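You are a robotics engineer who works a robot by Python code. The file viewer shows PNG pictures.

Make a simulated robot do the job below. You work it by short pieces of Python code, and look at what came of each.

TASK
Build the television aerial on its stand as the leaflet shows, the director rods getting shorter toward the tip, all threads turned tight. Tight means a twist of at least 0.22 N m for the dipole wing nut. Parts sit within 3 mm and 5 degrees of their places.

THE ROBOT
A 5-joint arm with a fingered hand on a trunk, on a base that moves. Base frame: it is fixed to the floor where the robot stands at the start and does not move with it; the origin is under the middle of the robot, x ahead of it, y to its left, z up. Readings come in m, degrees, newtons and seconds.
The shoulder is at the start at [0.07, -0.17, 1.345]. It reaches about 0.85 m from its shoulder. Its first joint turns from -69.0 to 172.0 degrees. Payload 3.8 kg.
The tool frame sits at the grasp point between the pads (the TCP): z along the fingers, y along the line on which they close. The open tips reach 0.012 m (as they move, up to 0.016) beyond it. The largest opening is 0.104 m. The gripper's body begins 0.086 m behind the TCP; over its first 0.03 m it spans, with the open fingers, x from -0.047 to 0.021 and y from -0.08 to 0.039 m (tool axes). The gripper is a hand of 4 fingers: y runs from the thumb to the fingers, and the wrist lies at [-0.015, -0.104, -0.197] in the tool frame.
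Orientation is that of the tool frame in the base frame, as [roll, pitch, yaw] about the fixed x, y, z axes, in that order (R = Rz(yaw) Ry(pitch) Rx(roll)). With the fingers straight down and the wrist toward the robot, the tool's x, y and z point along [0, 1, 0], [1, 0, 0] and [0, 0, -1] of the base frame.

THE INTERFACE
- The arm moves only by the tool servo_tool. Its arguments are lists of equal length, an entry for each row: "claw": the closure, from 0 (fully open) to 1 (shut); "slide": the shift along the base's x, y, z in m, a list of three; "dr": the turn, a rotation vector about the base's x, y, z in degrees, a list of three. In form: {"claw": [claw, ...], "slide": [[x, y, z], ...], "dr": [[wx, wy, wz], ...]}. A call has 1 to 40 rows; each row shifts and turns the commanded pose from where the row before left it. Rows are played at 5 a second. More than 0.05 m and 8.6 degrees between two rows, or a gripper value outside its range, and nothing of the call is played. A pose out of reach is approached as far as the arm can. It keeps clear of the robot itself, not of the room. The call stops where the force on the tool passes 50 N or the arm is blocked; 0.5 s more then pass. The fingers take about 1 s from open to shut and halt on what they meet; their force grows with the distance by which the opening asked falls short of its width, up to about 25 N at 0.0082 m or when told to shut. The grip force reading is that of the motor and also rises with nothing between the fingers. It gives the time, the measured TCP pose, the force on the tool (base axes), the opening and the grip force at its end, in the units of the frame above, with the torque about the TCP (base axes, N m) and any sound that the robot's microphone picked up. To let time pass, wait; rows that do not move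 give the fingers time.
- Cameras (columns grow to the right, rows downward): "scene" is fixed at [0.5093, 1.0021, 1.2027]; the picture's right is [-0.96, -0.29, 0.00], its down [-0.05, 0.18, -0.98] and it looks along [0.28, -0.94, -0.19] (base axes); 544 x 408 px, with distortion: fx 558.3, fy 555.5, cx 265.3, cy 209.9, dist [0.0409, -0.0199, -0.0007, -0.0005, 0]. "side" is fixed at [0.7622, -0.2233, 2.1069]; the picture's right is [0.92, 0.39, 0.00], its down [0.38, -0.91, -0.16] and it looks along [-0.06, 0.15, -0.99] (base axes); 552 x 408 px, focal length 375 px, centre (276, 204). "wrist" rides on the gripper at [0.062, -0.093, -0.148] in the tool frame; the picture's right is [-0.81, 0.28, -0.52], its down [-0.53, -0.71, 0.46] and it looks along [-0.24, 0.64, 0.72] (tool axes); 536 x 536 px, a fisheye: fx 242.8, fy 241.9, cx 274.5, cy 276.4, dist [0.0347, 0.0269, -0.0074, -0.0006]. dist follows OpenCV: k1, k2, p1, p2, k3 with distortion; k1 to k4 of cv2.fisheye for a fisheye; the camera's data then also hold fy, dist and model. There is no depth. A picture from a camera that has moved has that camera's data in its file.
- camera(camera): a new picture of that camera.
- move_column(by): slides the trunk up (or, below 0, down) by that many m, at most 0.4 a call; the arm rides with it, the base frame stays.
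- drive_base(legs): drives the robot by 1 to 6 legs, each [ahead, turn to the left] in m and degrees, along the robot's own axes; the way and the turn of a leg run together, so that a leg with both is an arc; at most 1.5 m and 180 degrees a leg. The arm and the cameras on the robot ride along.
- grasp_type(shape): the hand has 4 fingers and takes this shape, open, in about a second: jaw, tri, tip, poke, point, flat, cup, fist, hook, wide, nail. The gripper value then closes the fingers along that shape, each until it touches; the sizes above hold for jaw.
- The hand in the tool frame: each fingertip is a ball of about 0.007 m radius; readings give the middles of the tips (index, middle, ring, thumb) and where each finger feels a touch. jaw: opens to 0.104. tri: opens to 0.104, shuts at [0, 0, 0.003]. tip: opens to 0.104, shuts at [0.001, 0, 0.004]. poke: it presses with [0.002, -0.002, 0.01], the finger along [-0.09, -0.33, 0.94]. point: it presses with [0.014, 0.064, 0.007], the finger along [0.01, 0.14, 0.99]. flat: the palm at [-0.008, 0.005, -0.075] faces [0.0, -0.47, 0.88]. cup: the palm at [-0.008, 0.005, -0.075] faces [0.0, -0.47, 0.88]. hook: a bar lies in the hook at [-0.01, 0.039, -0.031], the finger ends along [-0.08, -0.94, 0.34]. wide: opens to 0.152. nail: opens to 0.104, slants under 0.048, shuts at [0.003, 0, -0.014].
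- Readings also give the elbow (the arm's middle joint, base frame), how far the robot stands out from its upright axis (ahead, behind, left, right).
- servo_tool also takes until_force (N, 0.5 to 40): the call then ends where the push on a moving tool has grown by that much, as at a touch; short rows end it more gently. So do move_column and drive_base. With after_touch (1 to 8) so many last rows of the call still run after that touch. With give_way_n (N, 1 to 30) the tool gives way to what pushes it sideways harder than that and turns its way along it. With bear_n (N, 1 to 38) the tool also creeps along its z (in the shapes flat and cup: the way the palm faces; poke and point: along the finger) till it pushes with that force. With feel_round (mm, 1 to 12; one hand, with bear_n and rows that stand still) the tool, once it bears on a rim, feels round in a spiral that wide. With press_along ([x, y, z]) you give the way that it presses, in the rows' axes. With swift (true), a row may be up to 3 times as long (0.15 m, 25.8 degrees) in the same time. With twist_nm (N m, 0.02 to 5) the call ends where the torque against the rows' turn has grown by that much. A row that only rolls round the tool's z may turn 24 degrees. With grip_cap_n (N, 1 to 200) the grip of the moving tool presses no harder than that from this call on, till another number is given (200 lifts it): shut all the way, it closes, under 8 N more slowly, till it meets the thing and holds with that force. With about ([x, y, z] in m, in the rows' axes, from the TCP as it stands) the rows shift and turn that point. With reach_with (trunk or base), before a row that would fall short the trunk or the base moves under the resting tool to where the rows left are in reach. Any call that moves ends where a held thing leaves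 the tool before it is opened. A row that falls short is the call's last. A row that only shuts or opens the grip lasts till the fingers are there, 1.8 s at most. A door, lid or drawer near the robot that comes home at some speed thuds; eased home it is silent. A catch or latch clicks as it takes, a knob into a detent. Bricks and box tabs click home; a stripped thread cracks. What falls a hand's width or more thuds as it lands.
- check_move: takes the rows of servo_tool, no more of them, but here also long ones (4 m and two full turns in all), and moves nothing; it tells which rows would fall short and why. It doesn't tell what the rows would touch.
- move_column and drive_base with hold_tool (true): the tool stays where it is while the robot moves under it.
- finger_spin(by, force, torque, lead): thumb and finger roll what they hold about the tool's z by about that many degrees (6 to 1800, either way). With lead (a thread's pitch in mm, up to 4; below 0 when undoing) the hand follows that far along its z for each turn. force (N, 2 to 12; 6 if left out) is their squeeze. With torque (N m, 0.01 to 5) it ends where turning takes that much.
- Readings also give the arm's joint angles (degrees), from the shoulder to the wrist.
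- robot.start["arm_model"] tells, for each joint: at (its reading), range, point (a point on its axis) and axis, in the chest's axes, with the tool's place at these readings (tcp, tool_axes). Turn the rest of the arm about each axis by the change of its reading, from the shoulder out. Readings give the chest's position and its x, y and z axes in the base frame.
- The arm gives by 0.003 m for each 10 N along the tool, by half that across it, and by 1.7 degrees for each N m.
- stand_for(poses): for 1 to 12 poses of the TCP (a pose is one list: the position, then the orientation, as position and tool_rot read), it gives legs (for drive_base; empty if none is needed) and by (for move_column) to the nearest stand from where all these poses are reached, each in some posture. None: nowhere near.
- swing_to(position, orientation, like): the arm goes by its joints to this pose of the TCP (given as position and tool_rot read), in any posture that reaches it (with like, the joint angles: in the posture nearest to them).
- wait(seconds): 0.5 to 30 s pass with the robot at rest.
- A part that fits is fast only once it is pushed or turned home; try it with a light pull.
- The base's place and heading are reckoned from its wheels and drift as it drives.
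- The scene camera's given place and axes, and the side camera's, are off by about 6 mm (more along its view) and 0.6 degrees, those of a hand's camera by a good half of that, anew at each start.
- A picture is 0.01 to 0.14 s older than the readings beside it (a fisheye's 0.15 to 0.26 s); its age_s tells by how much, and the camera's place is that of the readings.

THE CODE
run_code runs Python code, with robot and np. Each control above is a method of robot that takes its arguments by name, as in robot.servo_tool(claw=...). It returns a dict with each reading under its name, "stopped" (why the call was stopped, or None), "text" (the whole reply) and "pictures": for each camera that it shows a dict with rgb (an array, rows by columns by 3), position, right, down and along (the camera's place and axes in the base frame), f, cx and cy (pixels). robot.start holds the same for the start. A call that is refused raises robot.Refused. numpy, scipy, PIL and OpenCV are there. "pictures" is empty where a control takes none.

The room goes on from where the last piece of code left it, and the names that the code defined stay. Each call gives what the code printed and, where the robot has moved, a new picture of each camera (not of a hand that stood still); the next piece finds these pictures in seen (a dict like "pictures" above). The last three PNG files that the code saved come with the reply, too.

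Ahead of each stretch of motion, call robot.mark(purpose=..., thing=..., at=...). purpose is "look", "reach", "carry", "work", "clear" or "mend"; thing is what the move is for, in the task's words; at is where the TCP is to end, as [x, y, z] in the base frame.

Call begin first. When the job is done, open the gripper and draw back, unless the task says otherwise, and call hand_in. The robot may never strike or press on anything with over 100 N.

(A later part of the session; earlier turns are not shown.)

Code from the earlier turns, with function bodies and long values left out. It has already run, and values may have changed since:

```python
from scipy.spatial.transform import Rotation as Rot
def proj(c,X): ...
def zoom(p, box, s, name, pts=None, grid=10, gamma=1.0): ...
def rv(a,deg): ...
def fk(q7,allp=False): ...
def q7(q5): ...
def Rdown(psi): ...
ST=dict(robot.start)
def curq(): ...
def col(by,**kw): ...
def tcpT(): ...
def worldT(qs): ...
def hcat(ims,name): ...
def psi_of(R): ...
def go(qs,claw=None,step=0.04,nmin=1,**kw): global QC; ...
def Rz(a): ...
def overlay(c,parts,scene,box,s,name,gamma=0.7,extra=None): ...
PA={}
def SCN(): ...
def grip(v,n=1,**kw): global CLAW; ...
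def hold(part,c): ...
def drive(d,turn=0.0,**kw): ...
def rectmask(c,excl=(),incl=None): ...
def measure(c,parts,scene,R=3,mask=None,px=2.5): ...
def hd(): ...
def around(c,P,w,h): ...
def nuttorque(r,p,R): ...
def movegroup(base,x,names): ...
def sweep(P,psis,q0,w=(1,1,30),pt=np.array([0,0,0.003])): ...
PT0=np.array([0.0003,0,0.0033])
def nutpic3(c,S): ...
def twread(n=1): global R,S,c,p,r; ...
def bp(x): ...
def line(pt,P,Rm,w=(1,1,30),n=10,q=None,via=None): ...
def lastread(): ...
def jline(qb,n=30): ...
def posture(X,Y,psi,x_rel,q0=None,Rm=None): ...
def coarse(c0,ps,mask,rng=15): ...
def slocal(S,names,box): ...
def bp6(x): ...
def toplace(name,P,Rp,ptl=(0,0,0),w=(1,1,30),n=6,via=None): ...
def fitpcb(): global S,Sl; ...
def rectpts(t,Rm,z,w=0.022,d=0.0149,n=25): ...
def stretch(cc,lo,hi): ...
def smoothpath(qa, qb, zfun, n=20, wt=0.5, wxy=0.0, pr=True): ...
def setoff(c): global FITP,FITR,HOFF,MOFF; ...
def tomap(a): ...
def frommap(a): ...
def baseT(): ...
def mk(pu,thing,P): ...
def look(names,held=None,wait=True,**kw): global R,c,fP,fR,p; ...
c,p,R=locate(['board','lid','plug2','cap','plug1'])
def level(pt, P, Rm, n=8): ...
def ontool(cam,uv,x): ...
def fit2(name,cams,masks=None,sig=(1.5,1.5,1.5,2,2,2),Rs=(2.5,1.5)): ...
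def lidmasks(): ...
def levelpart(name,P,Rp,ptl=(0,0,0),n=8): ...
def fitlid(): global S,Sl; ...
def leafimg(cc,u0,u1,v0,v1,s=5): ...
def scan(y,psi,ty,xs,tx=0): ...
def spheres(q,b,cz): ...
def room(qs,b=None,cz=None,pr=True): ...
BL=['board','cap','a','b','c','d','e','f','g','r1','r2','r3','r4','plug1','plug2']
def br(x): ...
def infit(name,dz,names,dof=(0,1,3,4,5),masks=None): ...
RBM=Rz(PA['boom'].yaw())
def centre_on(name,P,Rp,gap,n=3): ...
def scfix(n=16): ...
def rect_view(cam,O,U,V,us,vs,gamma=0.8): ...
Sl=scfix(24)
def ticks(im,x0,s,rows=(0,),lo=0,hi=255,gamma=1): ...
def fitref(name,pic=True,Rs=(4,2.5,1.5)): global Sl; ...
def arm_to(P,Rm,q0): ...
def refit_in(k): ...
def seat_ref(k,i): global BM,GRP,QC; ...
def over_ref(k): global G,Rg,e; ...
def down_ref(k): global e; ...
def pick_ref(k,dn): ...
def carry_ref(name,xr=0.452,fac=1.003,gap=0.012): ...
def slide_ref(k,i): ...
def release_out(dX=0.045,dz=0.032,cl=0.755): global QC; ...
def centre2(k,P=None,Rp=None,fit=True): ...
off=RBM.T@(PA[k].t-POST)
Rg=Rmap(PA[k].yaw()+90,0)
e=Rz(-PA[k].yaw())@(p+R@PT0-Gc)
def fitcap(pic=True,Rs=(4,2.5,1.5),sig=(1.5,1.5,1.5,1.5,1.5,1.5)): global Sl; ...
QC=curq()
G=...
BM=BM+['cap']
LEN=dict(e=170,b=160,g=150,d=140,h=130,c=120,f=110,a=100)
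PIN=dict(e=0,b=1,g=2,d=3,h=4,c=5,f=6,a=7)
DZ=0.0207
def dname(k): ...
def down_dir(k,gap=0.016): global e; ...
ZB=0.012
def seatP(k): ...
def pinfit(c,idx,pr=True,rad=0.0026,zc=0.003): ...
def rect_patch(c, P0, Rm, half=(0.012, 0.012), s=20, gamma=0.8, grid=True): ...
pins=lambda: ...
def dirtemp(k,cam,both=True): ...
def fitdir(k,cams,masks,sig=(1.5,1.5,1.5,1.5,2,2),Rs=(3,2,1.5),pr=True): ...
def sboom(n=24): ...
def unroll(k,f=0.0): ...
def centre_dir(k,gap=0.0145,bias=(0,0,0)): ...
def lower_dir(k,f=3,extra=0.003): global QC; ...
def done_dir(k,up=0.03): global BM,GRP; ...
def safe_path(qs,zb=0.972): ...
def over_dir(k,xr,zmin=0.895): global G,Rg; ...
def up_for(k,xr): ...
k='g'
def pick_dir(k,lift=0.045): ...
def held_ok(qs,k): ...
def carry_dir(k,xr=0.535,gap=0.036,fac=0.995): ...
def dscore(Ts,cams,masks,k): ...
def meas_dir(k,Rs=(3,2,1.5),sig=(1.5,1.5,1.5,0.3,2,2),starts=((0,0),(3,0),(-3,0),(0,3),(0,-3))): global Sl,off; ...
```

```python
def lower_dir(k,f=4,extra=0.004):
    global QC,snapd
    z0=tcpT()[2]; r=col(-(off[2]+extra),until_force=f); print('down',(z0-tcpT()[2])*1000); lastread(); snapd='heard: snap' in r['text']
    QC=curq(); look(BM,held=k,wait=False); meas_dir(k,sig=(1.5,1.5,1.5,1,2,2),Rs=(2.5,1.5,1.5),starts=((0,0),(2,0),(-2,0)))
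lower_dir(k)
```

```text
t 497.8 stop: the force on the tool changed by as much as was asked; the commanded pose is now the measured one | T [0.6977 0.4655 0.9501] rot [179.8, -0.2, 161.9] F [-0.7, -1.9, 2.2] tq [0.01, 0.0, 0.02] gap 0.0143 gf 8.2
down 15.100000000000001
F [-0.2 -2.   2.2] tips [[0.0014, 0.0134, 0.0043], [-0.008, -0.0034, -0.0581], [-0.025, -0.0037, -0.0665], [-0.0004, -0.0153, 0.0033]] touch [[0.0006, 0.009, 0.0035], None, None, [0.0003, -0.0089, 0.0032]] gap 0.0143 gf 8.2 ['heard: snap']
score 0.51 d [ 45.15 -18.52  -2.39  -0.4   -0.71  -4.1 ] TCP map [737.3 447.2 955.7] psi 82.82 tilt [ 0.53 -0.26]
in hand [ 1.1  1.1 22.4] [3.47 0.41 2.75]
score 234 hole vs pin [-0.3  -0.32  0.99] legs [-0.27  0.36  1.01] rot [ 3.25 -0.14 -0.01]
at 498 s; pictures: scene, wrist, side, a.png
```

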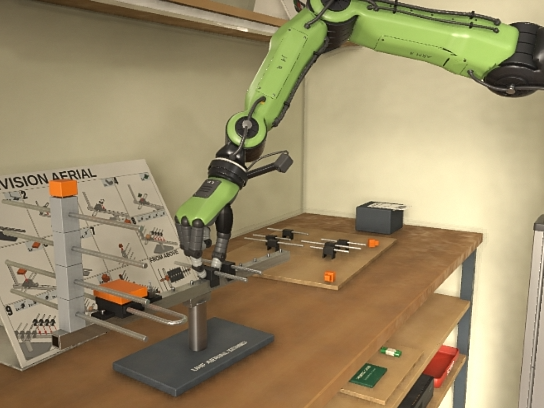

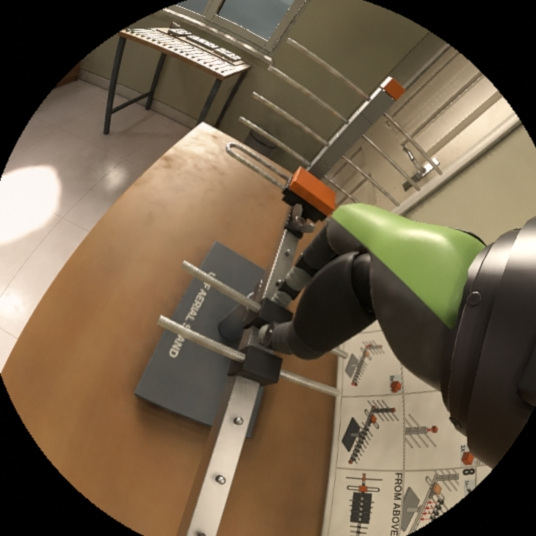

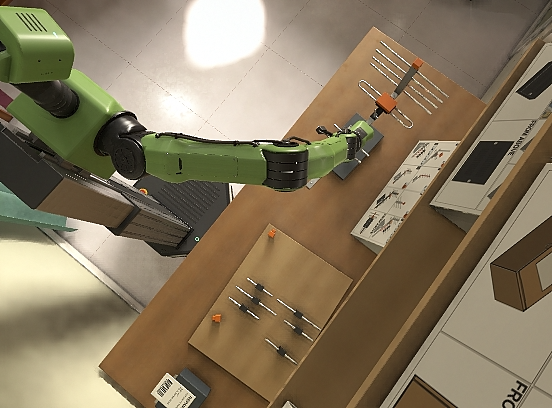

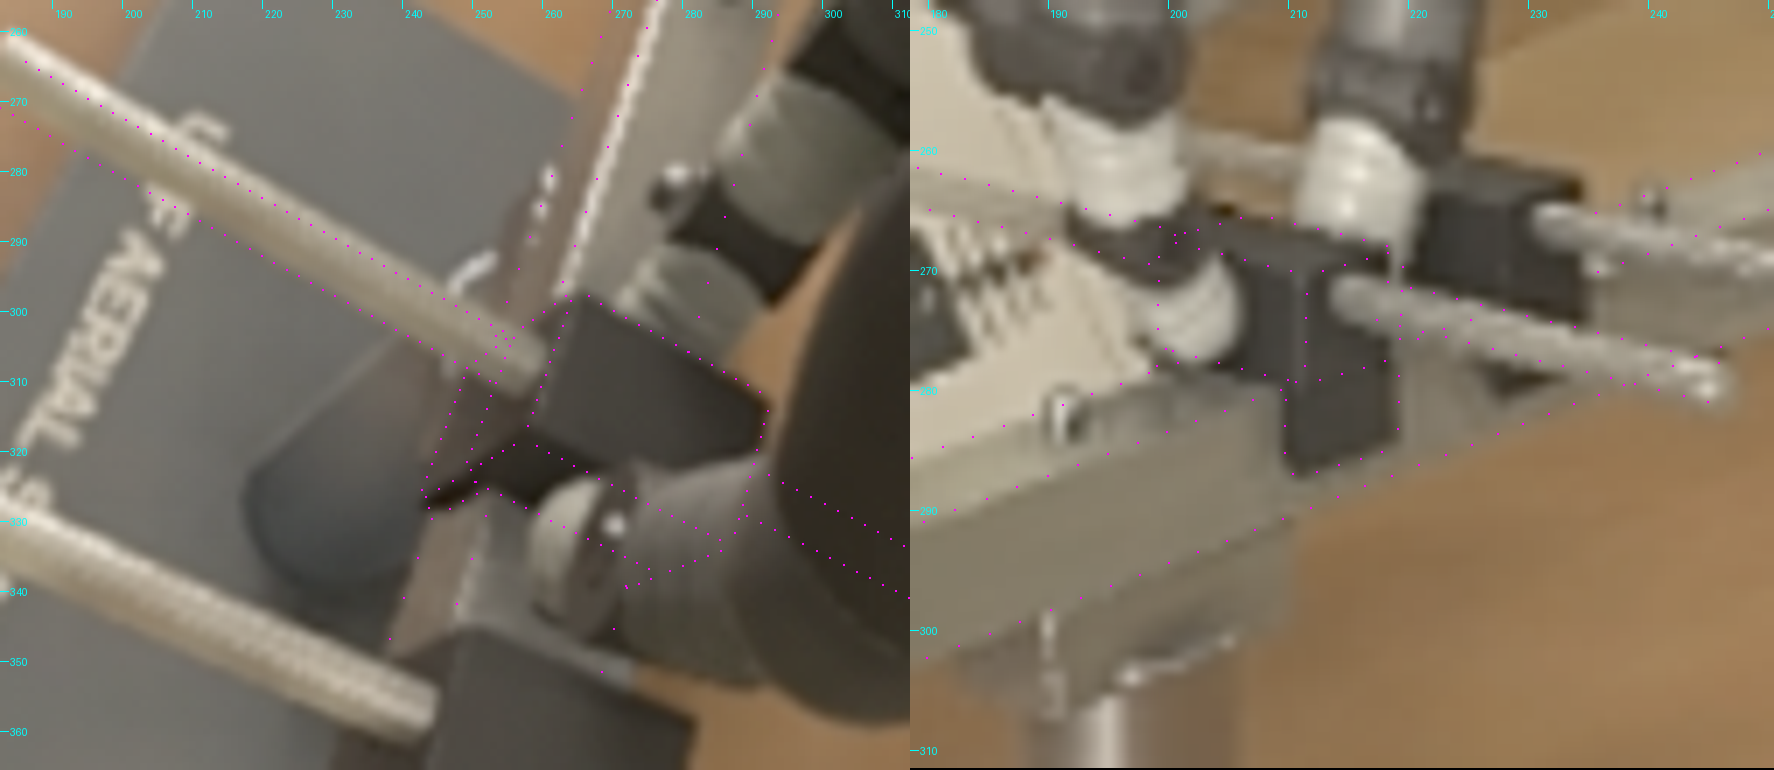

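```python
assert snapd
done_dir('g',up_for('b',0.08)); k='b'; over_dir(k,0.08)
if np.abs((p+R@PT0-G)[:2]).max()<0.015: down_dir(k)
```

```text
t 498.9 stop: None | T [0.6972 0.4661 0.9504] rot [179.9, -0.2, 162.0] F [-0.4, 0.6, -0.1] tq [0.02, 0.01, 0.0] gap 0.019 gf 0.2
tips [[0.0002, 0.0174, 0.0048], [-0.0077, -0.0028, -0.056], [-0.0254, -0.0052, -0.0634], [-0.0014, -0.0182, 0.0034]] touch None
t 501.3 stop: None | T [0.6961 0.4661 1.1321] rot [179.8, 0.0, 161.7] F [-0.5, -0.3, -0.6] tq [-0.03, 0.02, 0.02] gap 0.0213 gf 0.1
shift px (post top, stand plate, boom tip, box) [[0.02, -0.02], [-0.08, 0.03], [0.11, 0.05], [0.25, 0.19]]
t 503.3 stop: None | T [0.7055 0.3278 1.1296] rot [179.8, -0.1, 161.7] F [-0.8, 0.3, -0.9] tq [-0.01, -0.01, 0.0] gap 0.0213 gf 0.0
base T [ 0.2356 -0.2367  1.4571] heading 93.87
room {'shelf': 0.055, 'leaf': 0.169, 'wall': 0.277, 'back': 0.239}
[-55.  57.  55.  38.  53.] [[0.705, 0.328, 1.131], [0.773, 0.262, 1.094], [0.822, 0.179, 1.048], [0.848, 0.085, 0.998], [0.847, -0.016, 0.945], [0.817, -0.118, 0.895]]
centred by [ 0.7  0.1 -1. ]
t 507.3 stop: None | T [ 0.8167 -0.1185  0.8936] rot [-179.9, 0.0, 173.4] F [-0.2, -0.1, 0.6] tq [0.01, 0.0, -0.04] gap 0.0192 gf 0.0
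score 0.49 d [  2.06 -24.72  -1.93  -0.03  -0.27  -4.07] TCP map [ 814.1 -143.7  898.8] psi 94.20 tilt [ 0.4  -0.11]
fit [-0.13  0.01 -0.52] b t=[ 813.6 -143.   835.8] rpy=[0.   0.   3.61] n 162 / 178 med 0.27 in 0.69
err [ 0.2 -0.7 39. ]
F [-0.1 -0.   0.4] tips [[0.0011, 0.0179, 0.0049], [-0.0092, -0.004, -0.0471], [-0.0252, -0.0074, -0.0562], [-0.0003, -0.0191, 0.0026]] touch None gap 0.0192 gf 0.1 []
centred by [-0.8 -0.   1.1]
t 508.6 stop: None | T [ 0.8162 -0.1174  0.8941] rot [179.9, -0.4, 172.7] F [0.0, -0.2, -0.1] tq [0.02, -0.01, 0.0] gap 0.0192 gf 0.0
t 509.6 stop: None | T [ 0.8165 -0.1175  0.8718] rot [179.9, -0.4, 172.7] F [-0.1, -0.5, -1.0] tq [0.01, -0.04, -0.01] gap 0.0192 gf 0.1
score 0.42 d [  2.33 -24.81  -1.01   0.03  -0.24  -4.27] TCP map [ 814.1 -143.5  876.6] psi 93.44 tilt [-0.07  0.05]
err [ 0.1 -0.5 16.8] dpsi -0.17
at 510 s; pictures: scene, wrist, side, a.png
```

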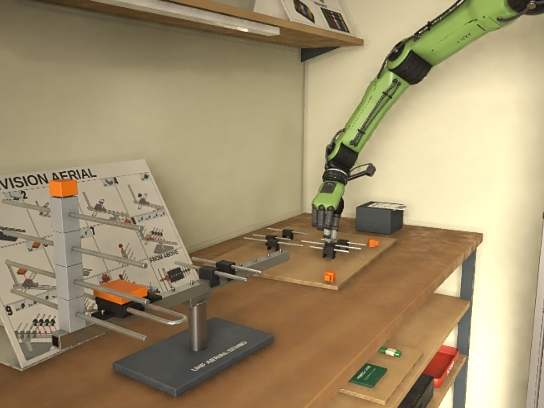

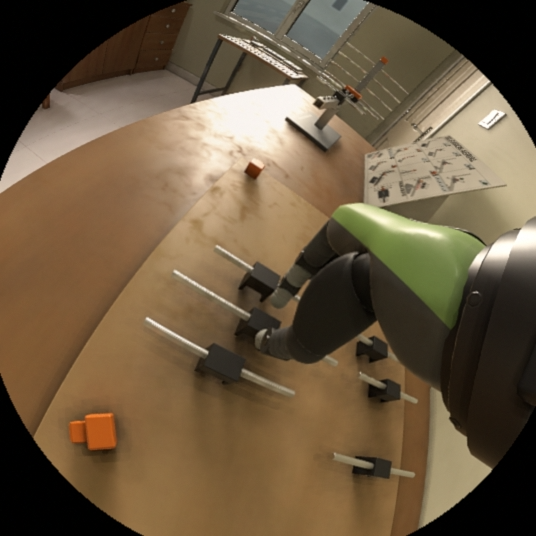

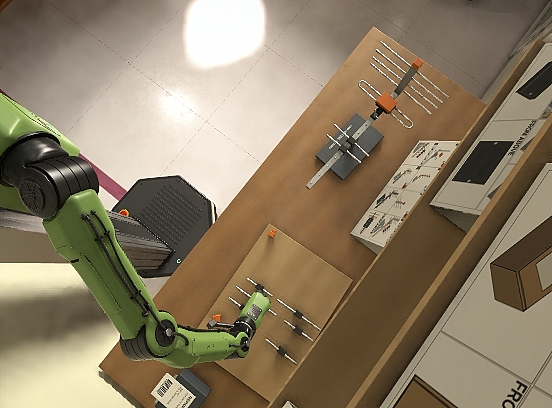

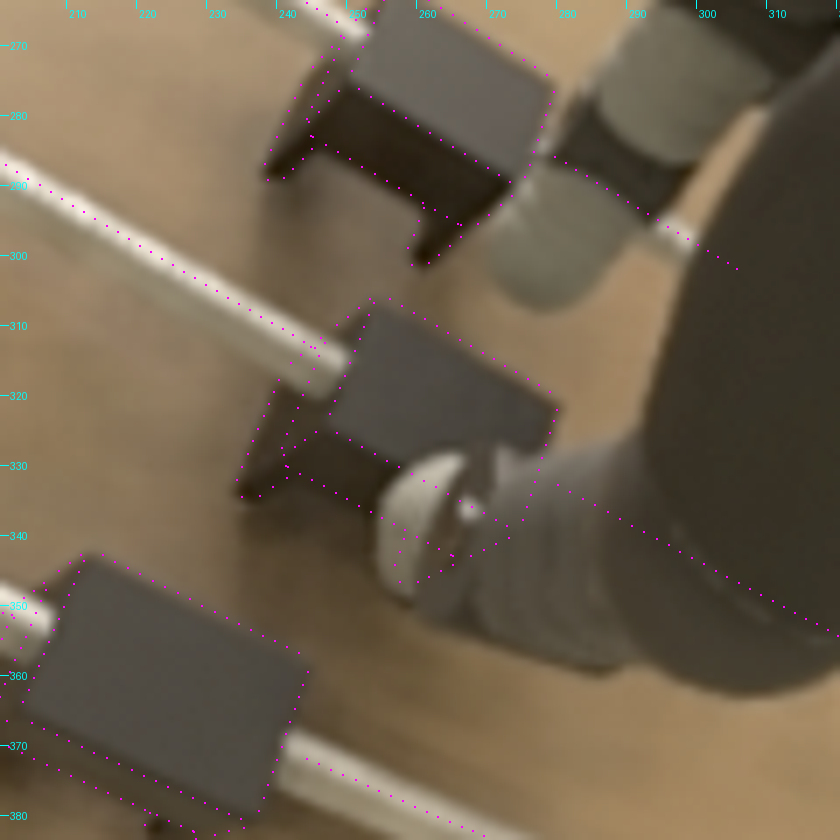

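```python
pick_dir(k,0.045)
h=PA[k].inhand
if np.linalg.norm(h[0]-[0.0005,0,0.0232])<0.003: carry_dir(k,fac=0.985)
```

```text
t 511.5 stop: None | T [ 0.8168 -0.1184  0.8556] rot [179.8, -0.1, 172.5] F [-0.3, 0.1, -0.4] tq [-0.01, 0.02, 0.01] gap 0.0192 gf 0.0
None
t 512.8 stop: None | T [ 0.8167 -0.1184  0.8556] rot [179.8, -0.1, 172.5] F [-0.1, 0.2, -0.6] tq [0.02, 0.02, 0.0] gap 0.0123 gf 7.8
tips [[0.0012, 0.0133, 0.0042], [-0.0085, -0.0031, -0.053], [-0.0249, -0.0068, -0.062], [-0.0003, -0.0153, 0.0034]] touch [[-0.0002, 0.0083, 0.0037], None, None, [-0.0009, -0.01, 0.0035]]
t 514.0 stop: None | T [ 0.8175 -0.1183  0.8997] rot [180.0, -0.4, 172.6] F [0.7, -0.1, 0.2] tq [-0.01, 0.02, 0.03] gap 0.0122 gf 7.9
score 0.50 d [  1.1  -25.66  -1.66  -0.01  -0.36  -4.09] TCP map [ 813.4 -143.3  905.4] psi 93.56 tilt [0.04 0.07]
F [ 0.4  0.4 -0.4] tips [[0.0012, 0.0133, 0.0042], [-0.0076, -0.0021, -0.058], [-0.0252, -0.0051, -0.0645], [-0.0003, -0.0153, 0.0034]] touch [[0.0004, 0.0086, 0.0042], None, None, [0.0011, -0.0097, 0.0028]] gap 0.0122 gf 8.2 []
fit [-0.22  0.08 -1.24 -0.09 -0.21  0.28] [('n', 239, 'med 0.41')]
in hand [ 0.4 -0.4 25. ] [-0.1  -0.2   0.28]
rod-leaflet 0.147
[-55. 123.  81.   6. 126.] -0.316 0.173 [[0.82, -0.117, 0.901], [0.85, -0.015, 0.953], [0.852, 0.087, 1.007], [0.826, 0.182, 1.06], [0.777, 0.265, 1.107], [0.71, 0.331, 1.147]]
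room {'shelf': 0.045, 'leaf': 0.171, 'wall': 0.277, 'back': 0.234}
rod-leaflet 0.147
centred by [ 0.4  0.5 -0.6]
t 518.6 stop: None | T [0.7083 0.3312 1.1469] rot [-179.9, -0.4, 164.4] F [-0.4, -0.3, 0.5] tq [-0.02, 0.02, 0.0] gap 0.0122 gf 8.2
need -0.159
t 520.2 stop: None | T [0.6962 0.4986 1.1488] rot [179.8, -0.2, 164.6] F [-0.4, -0.5, 0.0] tq [0.02, 0.04, -0.03] gap 0.0126 gf 7.9
base T [ 0.2252 -0.0714  1.4615] heading 93.86
t 522.6 stop: None | T [0.697  0.5013 0.9886] rot [179.9, -0.1, 164.4] F [0.0, -0.3, -0.1] tq [-0.02, -0.03, -0.03] gap 0.0126 gf 8.1
score 0.51 d [ 52.19 -20.78  -2.31  -0.19  -0.44  -4.11] TCP map [742.5 480.5 992.3] psi 85.57 tilt [ 0.39 -0.33]
in hand [ 1.3  0.4 24.4] [1.85 0.88 1.78]
score 266 hole vs pin [ 2.2  -5.28 35.65] legs [ 2.09 -4.96 35.65] rot [1.54 0.48 1.76]
at 523 s; pictures: scene, wrist, side, a.png
```

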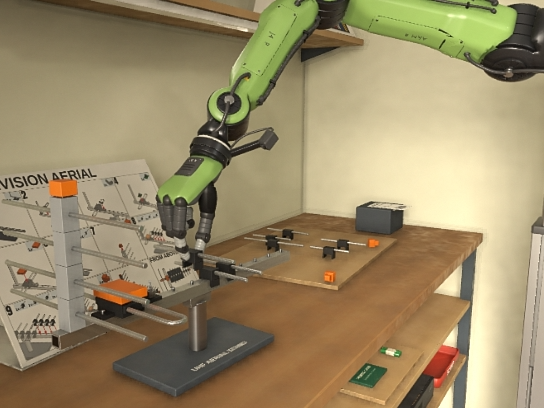

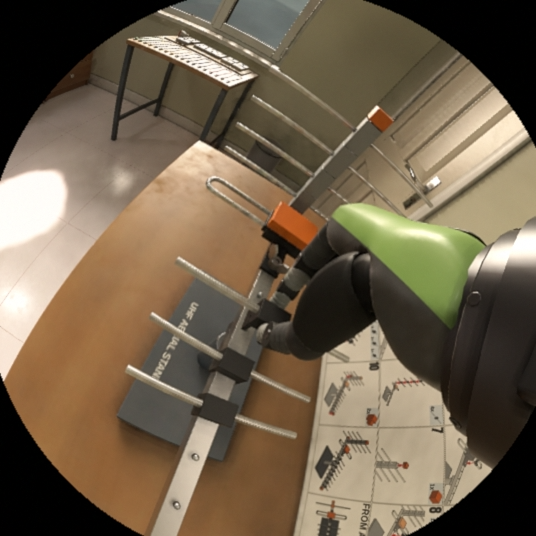

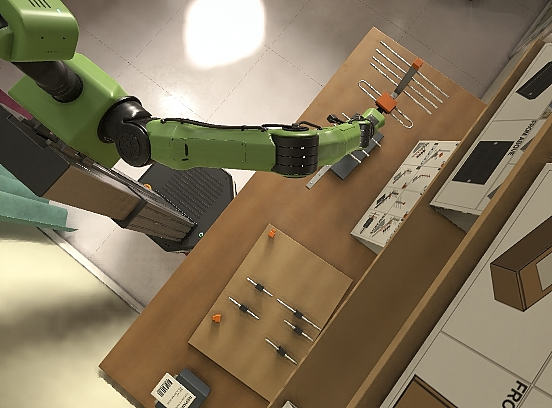

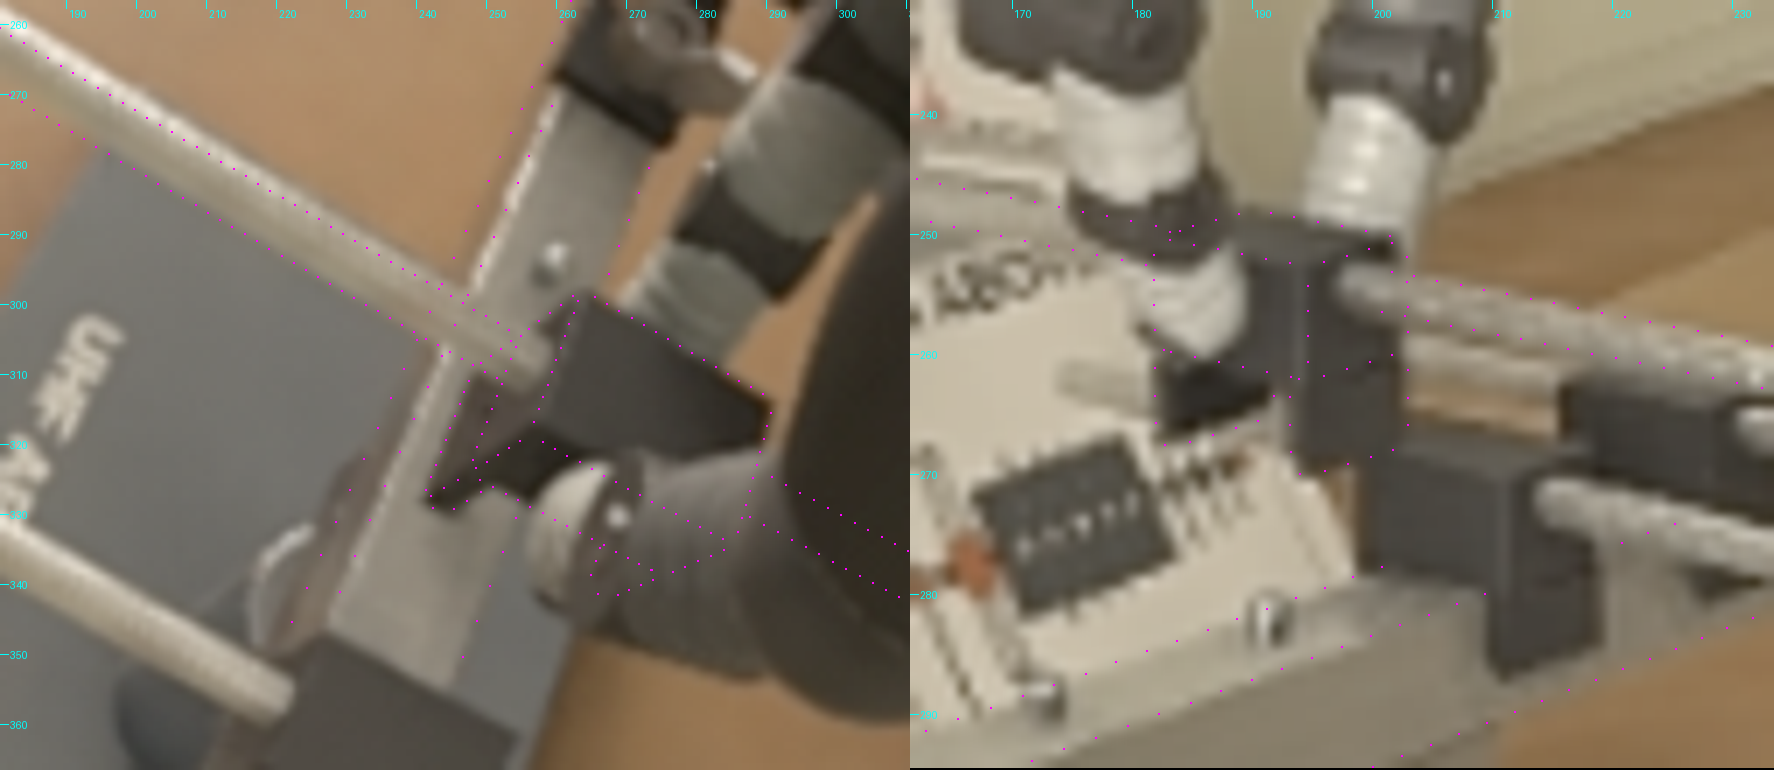

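```python
unroll(k); centre_dir(k)
```

```text
in hand [ 1.2  0.  24.4] [0.31 0.88 1.78]
gap after 33.3 [-1.2  1.6  0.1 -1.9  2.8]
t 524.0 stop: None | T [0.694  0.5077 0.9856] rot [-180.0, 0.4, 162.8] F [0.3, -0.7, -0.7] tq [0.0, -0.01, 0.02] gap 0.0126 gf 7.6
t 524.9 stop: None | T [0.6935 0.5057 0.9669] rot [179.8, 0.3, 163.0] F [-0.7, 0.0, 0.2] tq [-0.03, 0.02, 0.01] gap 0.0126 gf 7.6
score 0.52 d [ 51.15 -19.69  -2.15  -0.39  -0.39  -3.96] TCP map [740.7 486.3 971. ] psi 83.99 tilt [ 0.89 -0.28]
in hand [ 1.5 -0.3 24.4] [-0.18  1.14  0.28]
score 259 hole vs pin [-0.18  0.23 14.37] legs [-0.23  0.15 14.38] rot [-0.37  0.23 -1.31]
at 525 s; pictures: scene, wrist, side, a.png
```

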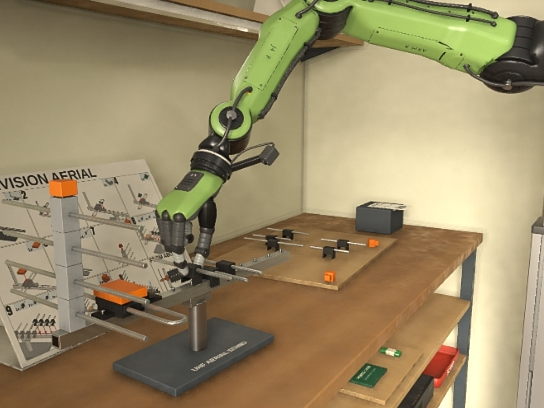

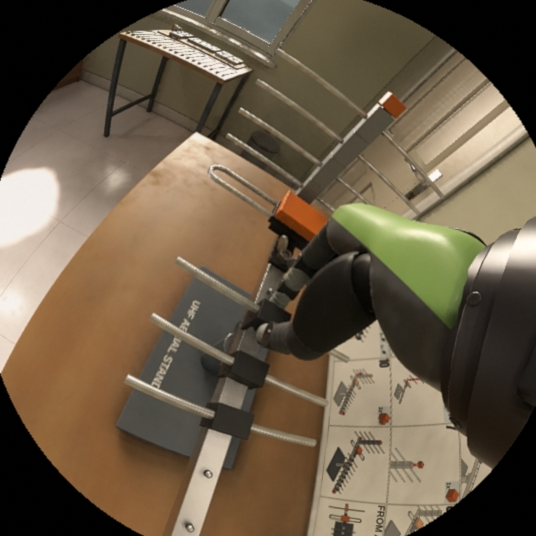

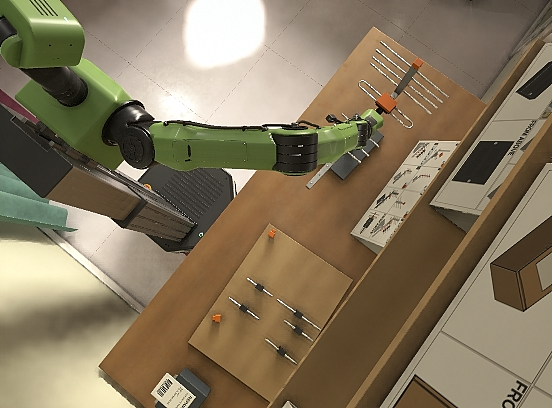

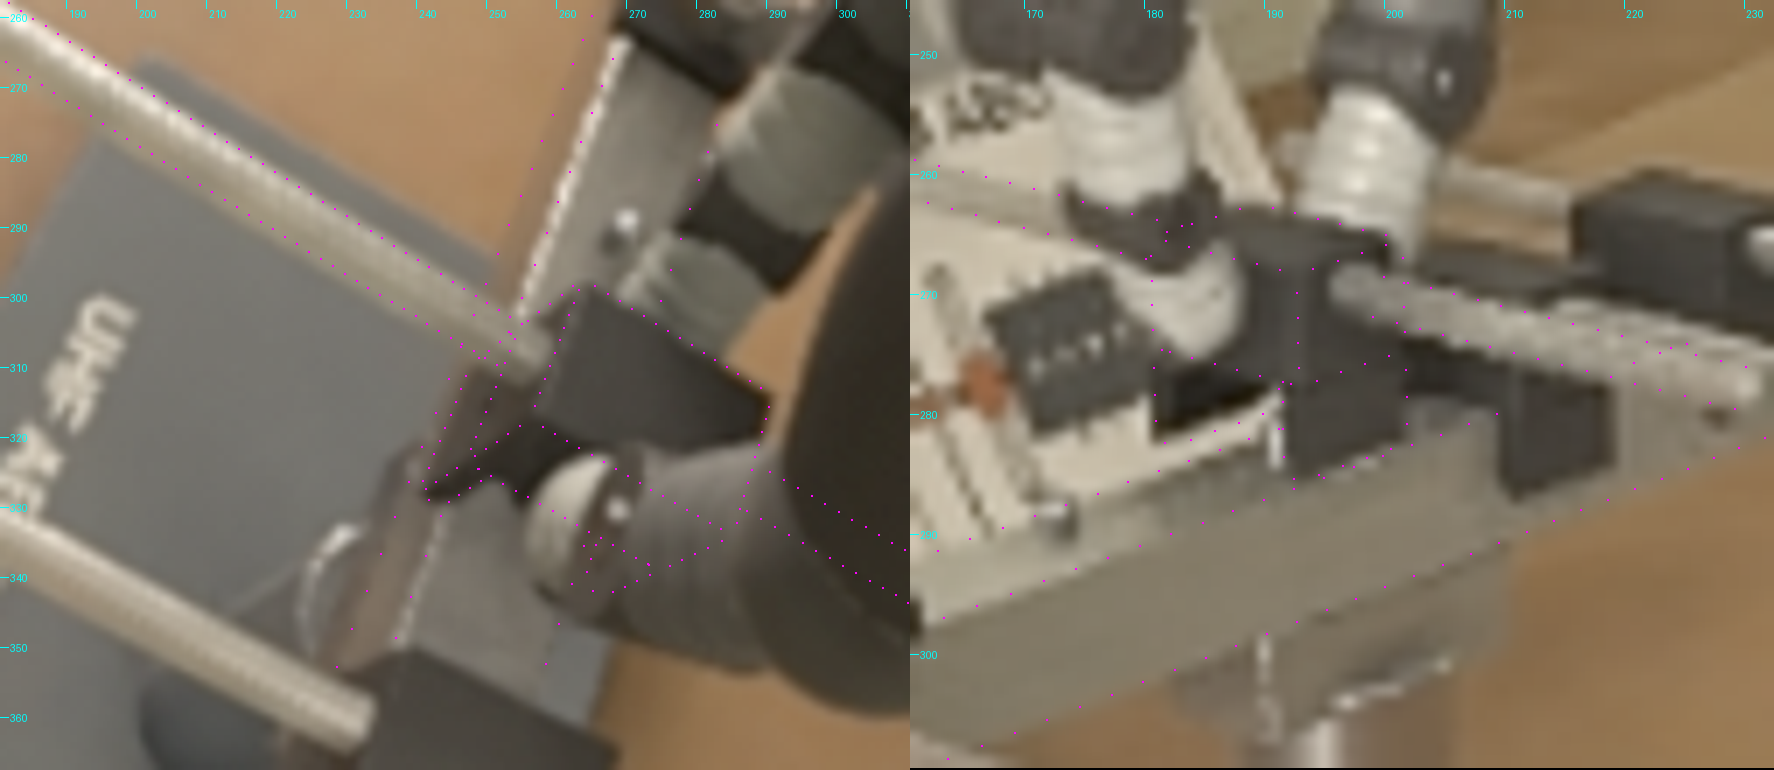

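```python
lower_dir(k)
zoom(Sl,(120,225,220,305),12,'b.png',gamma=0.6)
```

```text
t 527.2 stop: the force on the tool changed by as much as was asked; the commanded pose is now the measured one | T [0.694  0.5058 0.9523] rot [179.6, 0.2, 163.0] F [0.4, -2.3, 2.7] tq [0.01, -0.01, 0.02] gap 0.0136 gf 8.5
down 14.899999999999913
F [ 1.  -2.1  2.7] tips [[0.0012, 0.0133, 0.0042], [-0.0078, -0.0017, -0.0593], [-0.0245, -0.0043, -0.0668], [0.0008, -0.0152, 0.0031]] touch [[0.0013, 0.0084, 0.0039], None, None, [0.0012, -0.0091, 0.0031]] gap 0.0136 gf 8.5 ['heard: snap']
score 0.53 d [ 50.73 -19.51  -2.48  -0.39  -0.51  -4.08] TCP map [740.4 486.  957.1] psi 84.13 tilt [ 0.77 -0.08]
in hand [ 1.4 -0.3 23.8] [2.3  0.73 1.24]
score 249 hole vs pin [-0.37 -0.51  1.08] legs [-0.36 -0.03  1.09] rot [ 2.28 -0.05 -0.21]
at 527 s; pictures: scene, wrist, side, a.png, b.png
```

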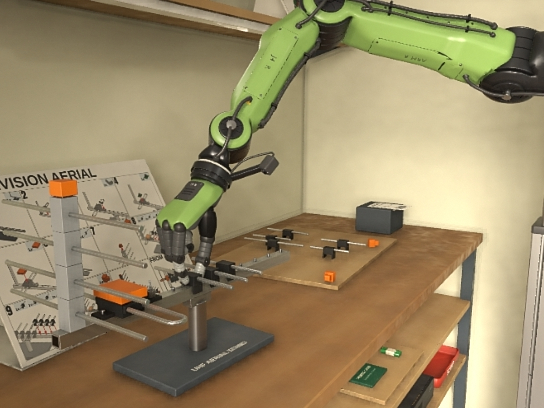

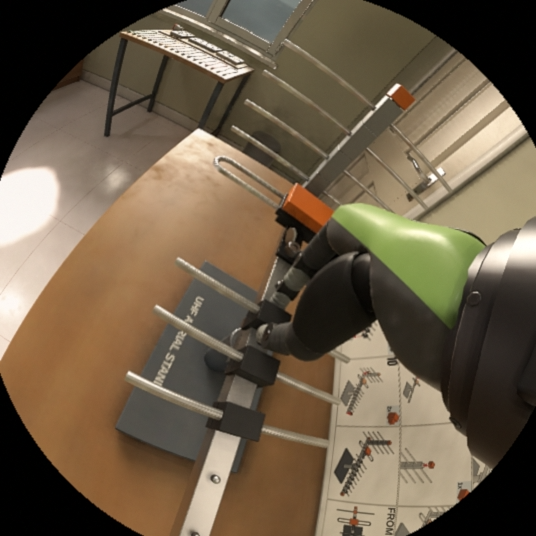

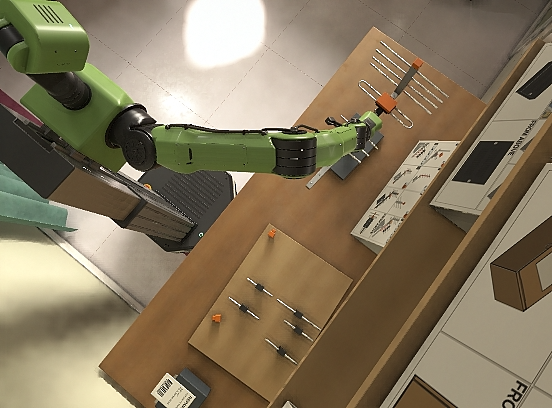

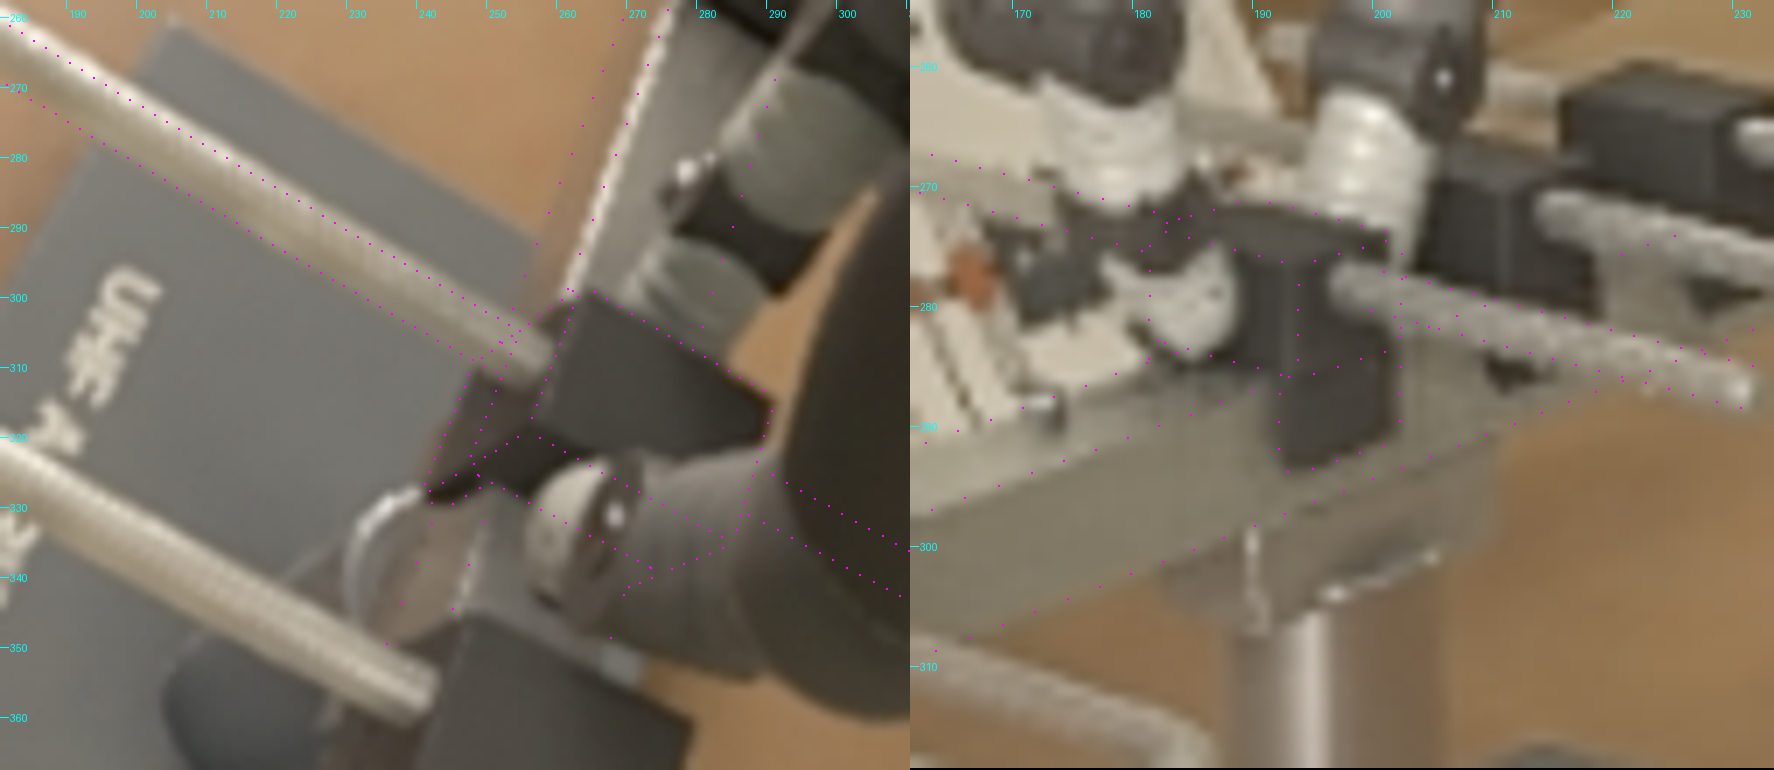

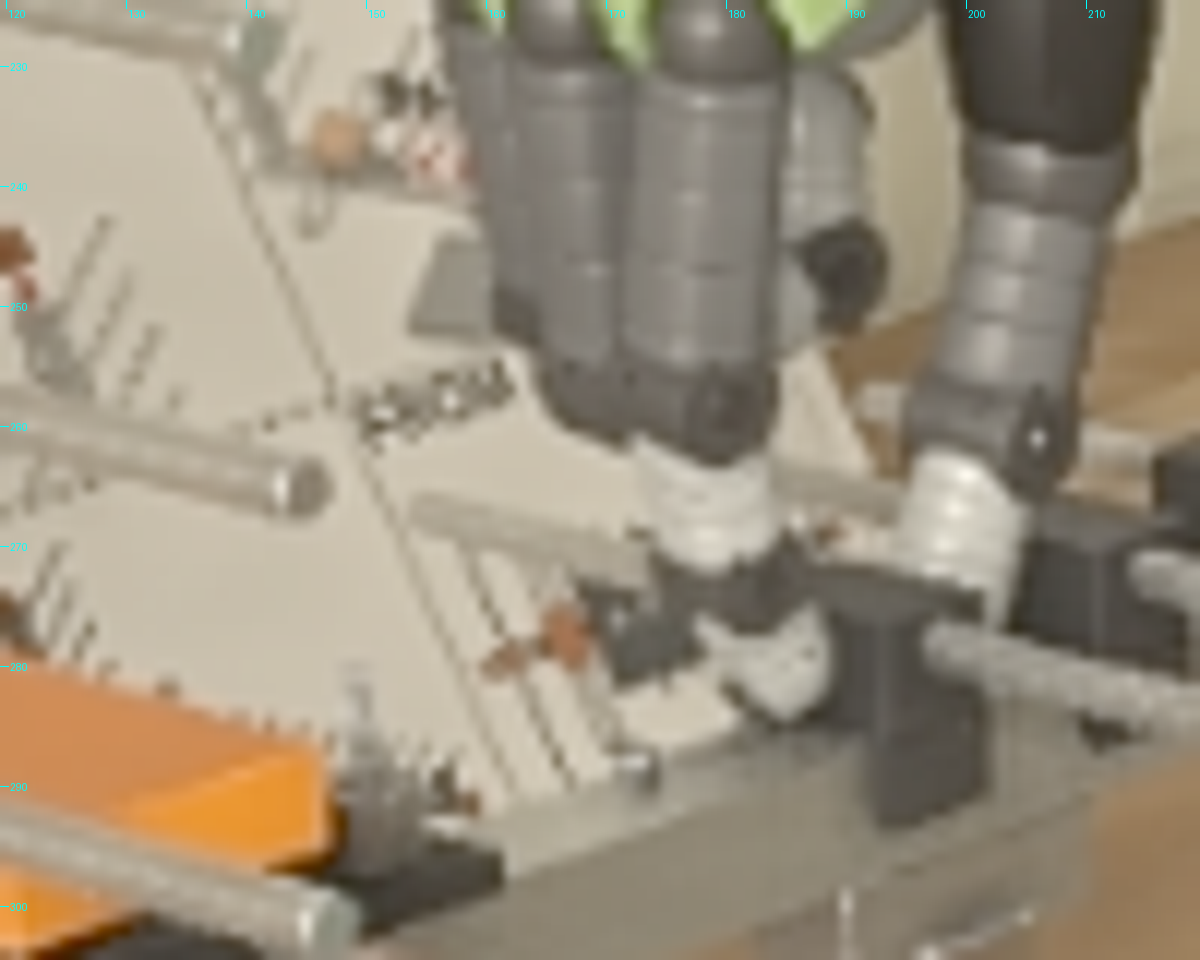

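```python
assert snapd
GX=0.0
def down_dir(k,gap=0.016):
    global e,G
    G=PA[k].w([GX,0,DZ]); e=Rz(-PA[k].yaw())@(p+R@PT0-G); z=G[2]+e[2]
    if np.abs(e[:2]).max()>0.001 or abs(psi_of(R)-PA[k].yaw()-90)>1.5:
        qs,z=level(PT0,G,Rg,n=3); assert z-G[2]>0.016; go(qs,nmin=2)
    if z-G[2]-gap>0.004: col(-(z-G[2]-gap))
    look(BL); e=Rz(-PA[k].yaw())@(p+R@PT0-G); print('err',np.round(e*1000,1),'dpsi',round(psi_of(R)-PA[k].yaw()-90,2))
    overlay(c,[PA[n] for n in BL],SCN(),around(c,G,120,120),7,'a.png')
def pick_dir(k,lift=0.045):
    r=col(-(e[2]-0.0006),until_force=3); print(r['stopped'])
    grip(0.92,2,grip_cap_n=8); assert 0.011<ST['finger_gap']<0.0205
    mk('carry',dname(k),pins()[2+PIN[k]]+[0,0,0.008])
    col(min(lift,ST['trunk travel left (down, up)'][1]-0.002))
    BL.remove(k); PA[k].inhand=(np.array([0.0003+GX+e[0],-0.0005,0.0238]),Rdown(90).T); look(BL,held=k); lastread()
    Ts=fitdir(k,[c],[rectmask(c,excl=[[(254,324),(290,320),(294,300),(345,290),(345,370),(254,360)]])],sig=(1.5,0.3,1,0.3,2,2),Rs=(3,2,1.5)); hold(PA[k],c)
    overlay(c,Ts,Ts,around(c,PA[k].t+[-0.01,0,0.015],160,120),6,'a.png')
done_dir('b',up_for('e',0.12)); k='e'; GX=-0.0035; over_dir(k,0.12)
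if np.abs((p+R@PT0-G)[:2]).max()<0.015: down_dir(k)
```

```text
t 528.5 stop: None | T [0.6952 0.5065 0.9518] rot [179.7, 0.3, 163.1] F [0.8, 0.0, -0.2] tq [0.02, 0.02, 0.03] gap 0.0209 gf 0.1
tips [[0.0003, 0.0169, 0.0038], [-0.0081, -0.0027, -0.0528], [-0.0253, -0.0067, -0.0585], [0.0005, -0.0182, 0.0029]] touch None
t 529.8 stop: None | T [0.6942 0.5062 1.0016] rot [179.8, 0.3, 163.0] F [0.2, -0.6, 0.3] tq [0.01, 0.0, 0.0] gap 0.021 gf 0.1
shift px (post top, stand plate, boom tip, box) [[0.06, 0.0], [-0.07, 0.04], [0.12, 0.06], [0.25, 0.18]]
t 531.3 stop: None | T [0.7022 0.3584 1.0006] rot [180.0, 0.3, 163.4] F [-0.5, 1.1, -0.8] tq [-0.02, 0.0, -0.01] gap 0.021 gf 0.1
base T [ 0.237  -0.2185  1.3192] heading 94.24
room {'shelf': 0.081, 'leaf': 0.07, 'wall': 0.363, 'back': 0.139}
[-54.  72.  30.  62.  69.] [[0.703, 0.359, 1.004], [0.784, 0.313, 0.991], [0.854, 0.245, 0.972], [0.908, 0.157, 0.948], [0.939, 0.055, 0.921], [0.944, -0.056, 0.894]]
centred by [ 1.  -0.1 -0.6]
t 535.2 stop: None | T [ 0.9431 -0.0608  0.8913] rot [-179.9, 0.1, 173.1] F [-0.2, -0.1, -0.8] tq [-0.01, 0.03, 0.02] gap 0.0227 gf 0.1
score 0.47 d [  5.1  -35.38  -1.     0.03  -0.19  -4.14] TCP map [944.1 -96.3 896.3] psi 93.96 tilt [ 0.29 -0.25]
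fit [-0.5   0.43 -0.94] e t=[950.1 -90.6 835.8] rpy=[0.   0.   3.25] n 156 / 172 med 0.21 in 0.73
err [-6.3 -5.7 36.5]
F [-0.  -0.2  0.1] tips [[0.0006, 0.0178, 0.0038], [-0.0086, -0.0039, -0.0468], [-0.0254, -0.007, -0.056], [-0.0005, -0.0192, 0.0031]] touch None gap 0.0227 gf 0.0 []
t 536.9 stop: None | T [ 0.9457 -0.053   0.895 ] rot [179.7, -0.2, 172.3] F [0.6, -0.1, 1.0] tq [-0.02, -0.03, -0.01] gap 0.0227 gf 0.1
t 537.9 stop: None | T [ 0.9455 -0.052   0.8715] rot [179.7, -0.2, 172.3] F [-0.7, 0.1, 0.6] tq [-0.04, -0.01, -0.02] gap 0.0227 gf 0.0
score 0.42 d [  5.92 -35.9   -0.65  -0.15  -0.11  -4.08] TCP map [947.9 -89.7 876.4] psi 93.31 tilt [-0.06  0.04]
err [ 1.   1.1 16.6] dpsi 0.06
at 538 s; pictures: scene, wrist, side, a.png
```

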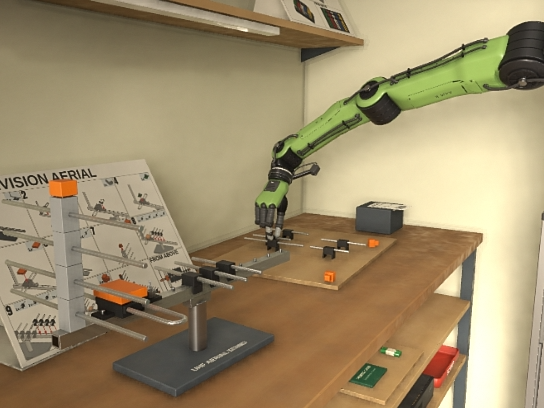

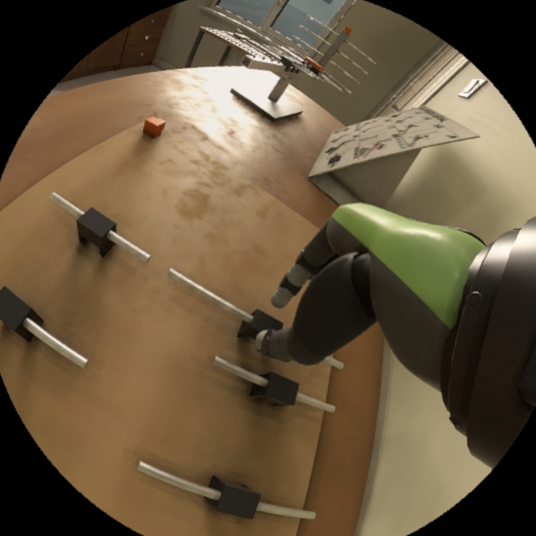

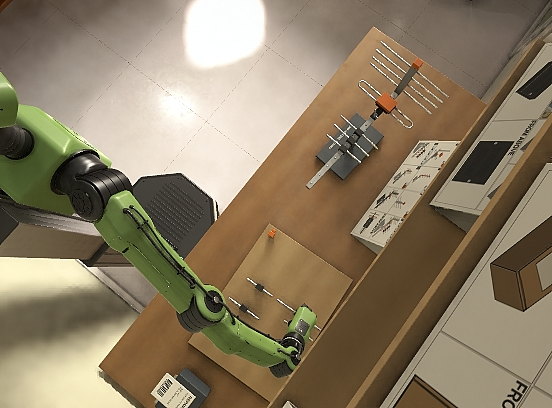

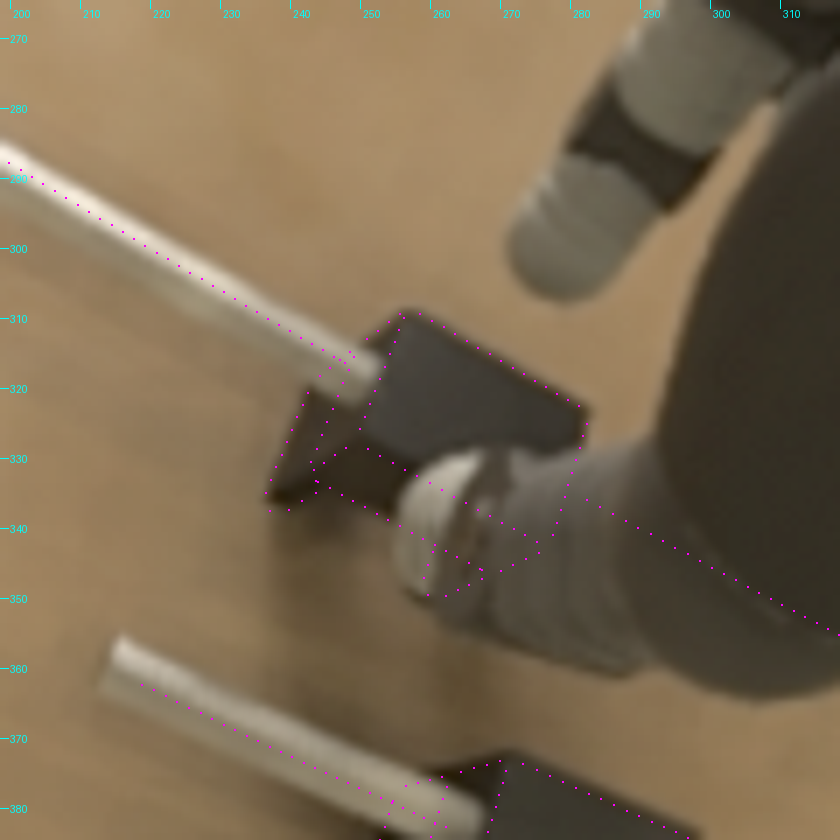

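```python
pick_dir(k,1.312-(ST['chest position'][2]-e[2]))
h=PA[k].inhand
if np.linalg.norm(h[0]-[-0.002,0,0.0238])<0.003: carry_dir(k,fac=0.99)
```

```text
t 539.9 stop: None | T [ 0.9456 -0.0534  0.8553] rot [179.8, -0.1, 172.2] F [-0.2, 0.2, -0.5] tq [0.02, -0.01, -0.01] gap 0.0227 gf 0.1
None
t 541.4 stop: None | T [ 0.9455 -0.0534  0.855 ] rot [179.8, -0.1, 172.2] F [-0.2, 0.2, 0.4] tq [0.02, 0.0, -0.02] gap 0.0135 gf 8.4
tips [[0.0009, 0.0129, 0.004], [-0.0079, -0.0033, -0.0541], [-0.0253, -0.0053, -0.0624], [-0.0001, -0.0148, 0.0031]] touch [[0.0013, 0.0088, 0.0039], None, None, [0.0, -0.0093, 0.0027]]
t 542.5 stop: None | T [ 0.9462 -0.053   0.8899] rot [179.8, -0.2, 172.3] F [0.0, -0.6, -0.7] tq [0.02, -0.01, 0.03] gap 0.0135 gf 8.1
score 0.43 d [  7.63 -36.18  -1.37  -0.11  -0.23  -4.05] TCP map [947.7 -89.5 896.6] psi 93.27 tilt [0.07 0.01]
F [ 0.2 -0.1 -0.2] tips [[0.0009, 0.0129, 0.004], [-0.0084, -0.0015, -0.0583], [-0.0245, -0.004, -0.066], [-0.0001, -0.0148, 0.0031]] touch [[0.0016, 0.0089, 0.004], None, None, [-0.0004, -0.0096, 0.0027]] gap 0.0135 gf 8.4 []
fit [-0.71 -0.3  -0.08  0.47  0.47  1.04] [('n', 294, 'med 0.30')]
in hand [-1.3 -0.6 23.9] [0.5  0.44 1.04]
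rod-leaflet 0.04
[-55. 123.  80.   7. 126.] -0.315 0.196 [[0.947, -0.053, 0.892], [0.941, 0.054, 0.918], [0.91, 0.154, 0.944], [0.857, 0.238, 0.967], [0.788, 0.305, 0.985], [0.71, 0.349, 0.997]]
room {'shelf': 0.088, 'leaf': 0.072, 'wall': 0.363, 'back': 0.142}
rod-leaflet 0.04
centred by [ 0.1  0.4 -0.4]
t 547.4 stop: None | T [0.7081 0.3496 0.9968] rot [-179.8, -0.1, 164.8] F [-0.1, 0.4, -1.3] tq [0.02, 0.01, -0.01] gap 0.0135 gf 7.5
need -0.011
t 549.6 stop: None | T [0.6896 0.5444 0.9964] rot [179.9, 0.0, 165.1] F [0.2, 0.3, -1.2] tq [0.02, 0.02, -0.02] gap 0.0128 gf 7.8
base T [ 0.2215 -0.0277  1.3122] heading 94.50
score 0.54 d [ 57.37 -22.12  -2.64  -0.24  -0.5   -4.22] TCP map [ 742.3  523.7 1000.3] psi 85.86 tilt [ 0.52 -0.33]
in hand [-1.  -0.2 23.6] [0.28 1.46 0.75]
score 275 hole vs pin [ 1.14 -0.47 44.43] legs [ 0.95 -0.48 44.43] rot [-0.02  0.92  1.03]
at 550 s; pictures: scene, wrist, side, a.png
```

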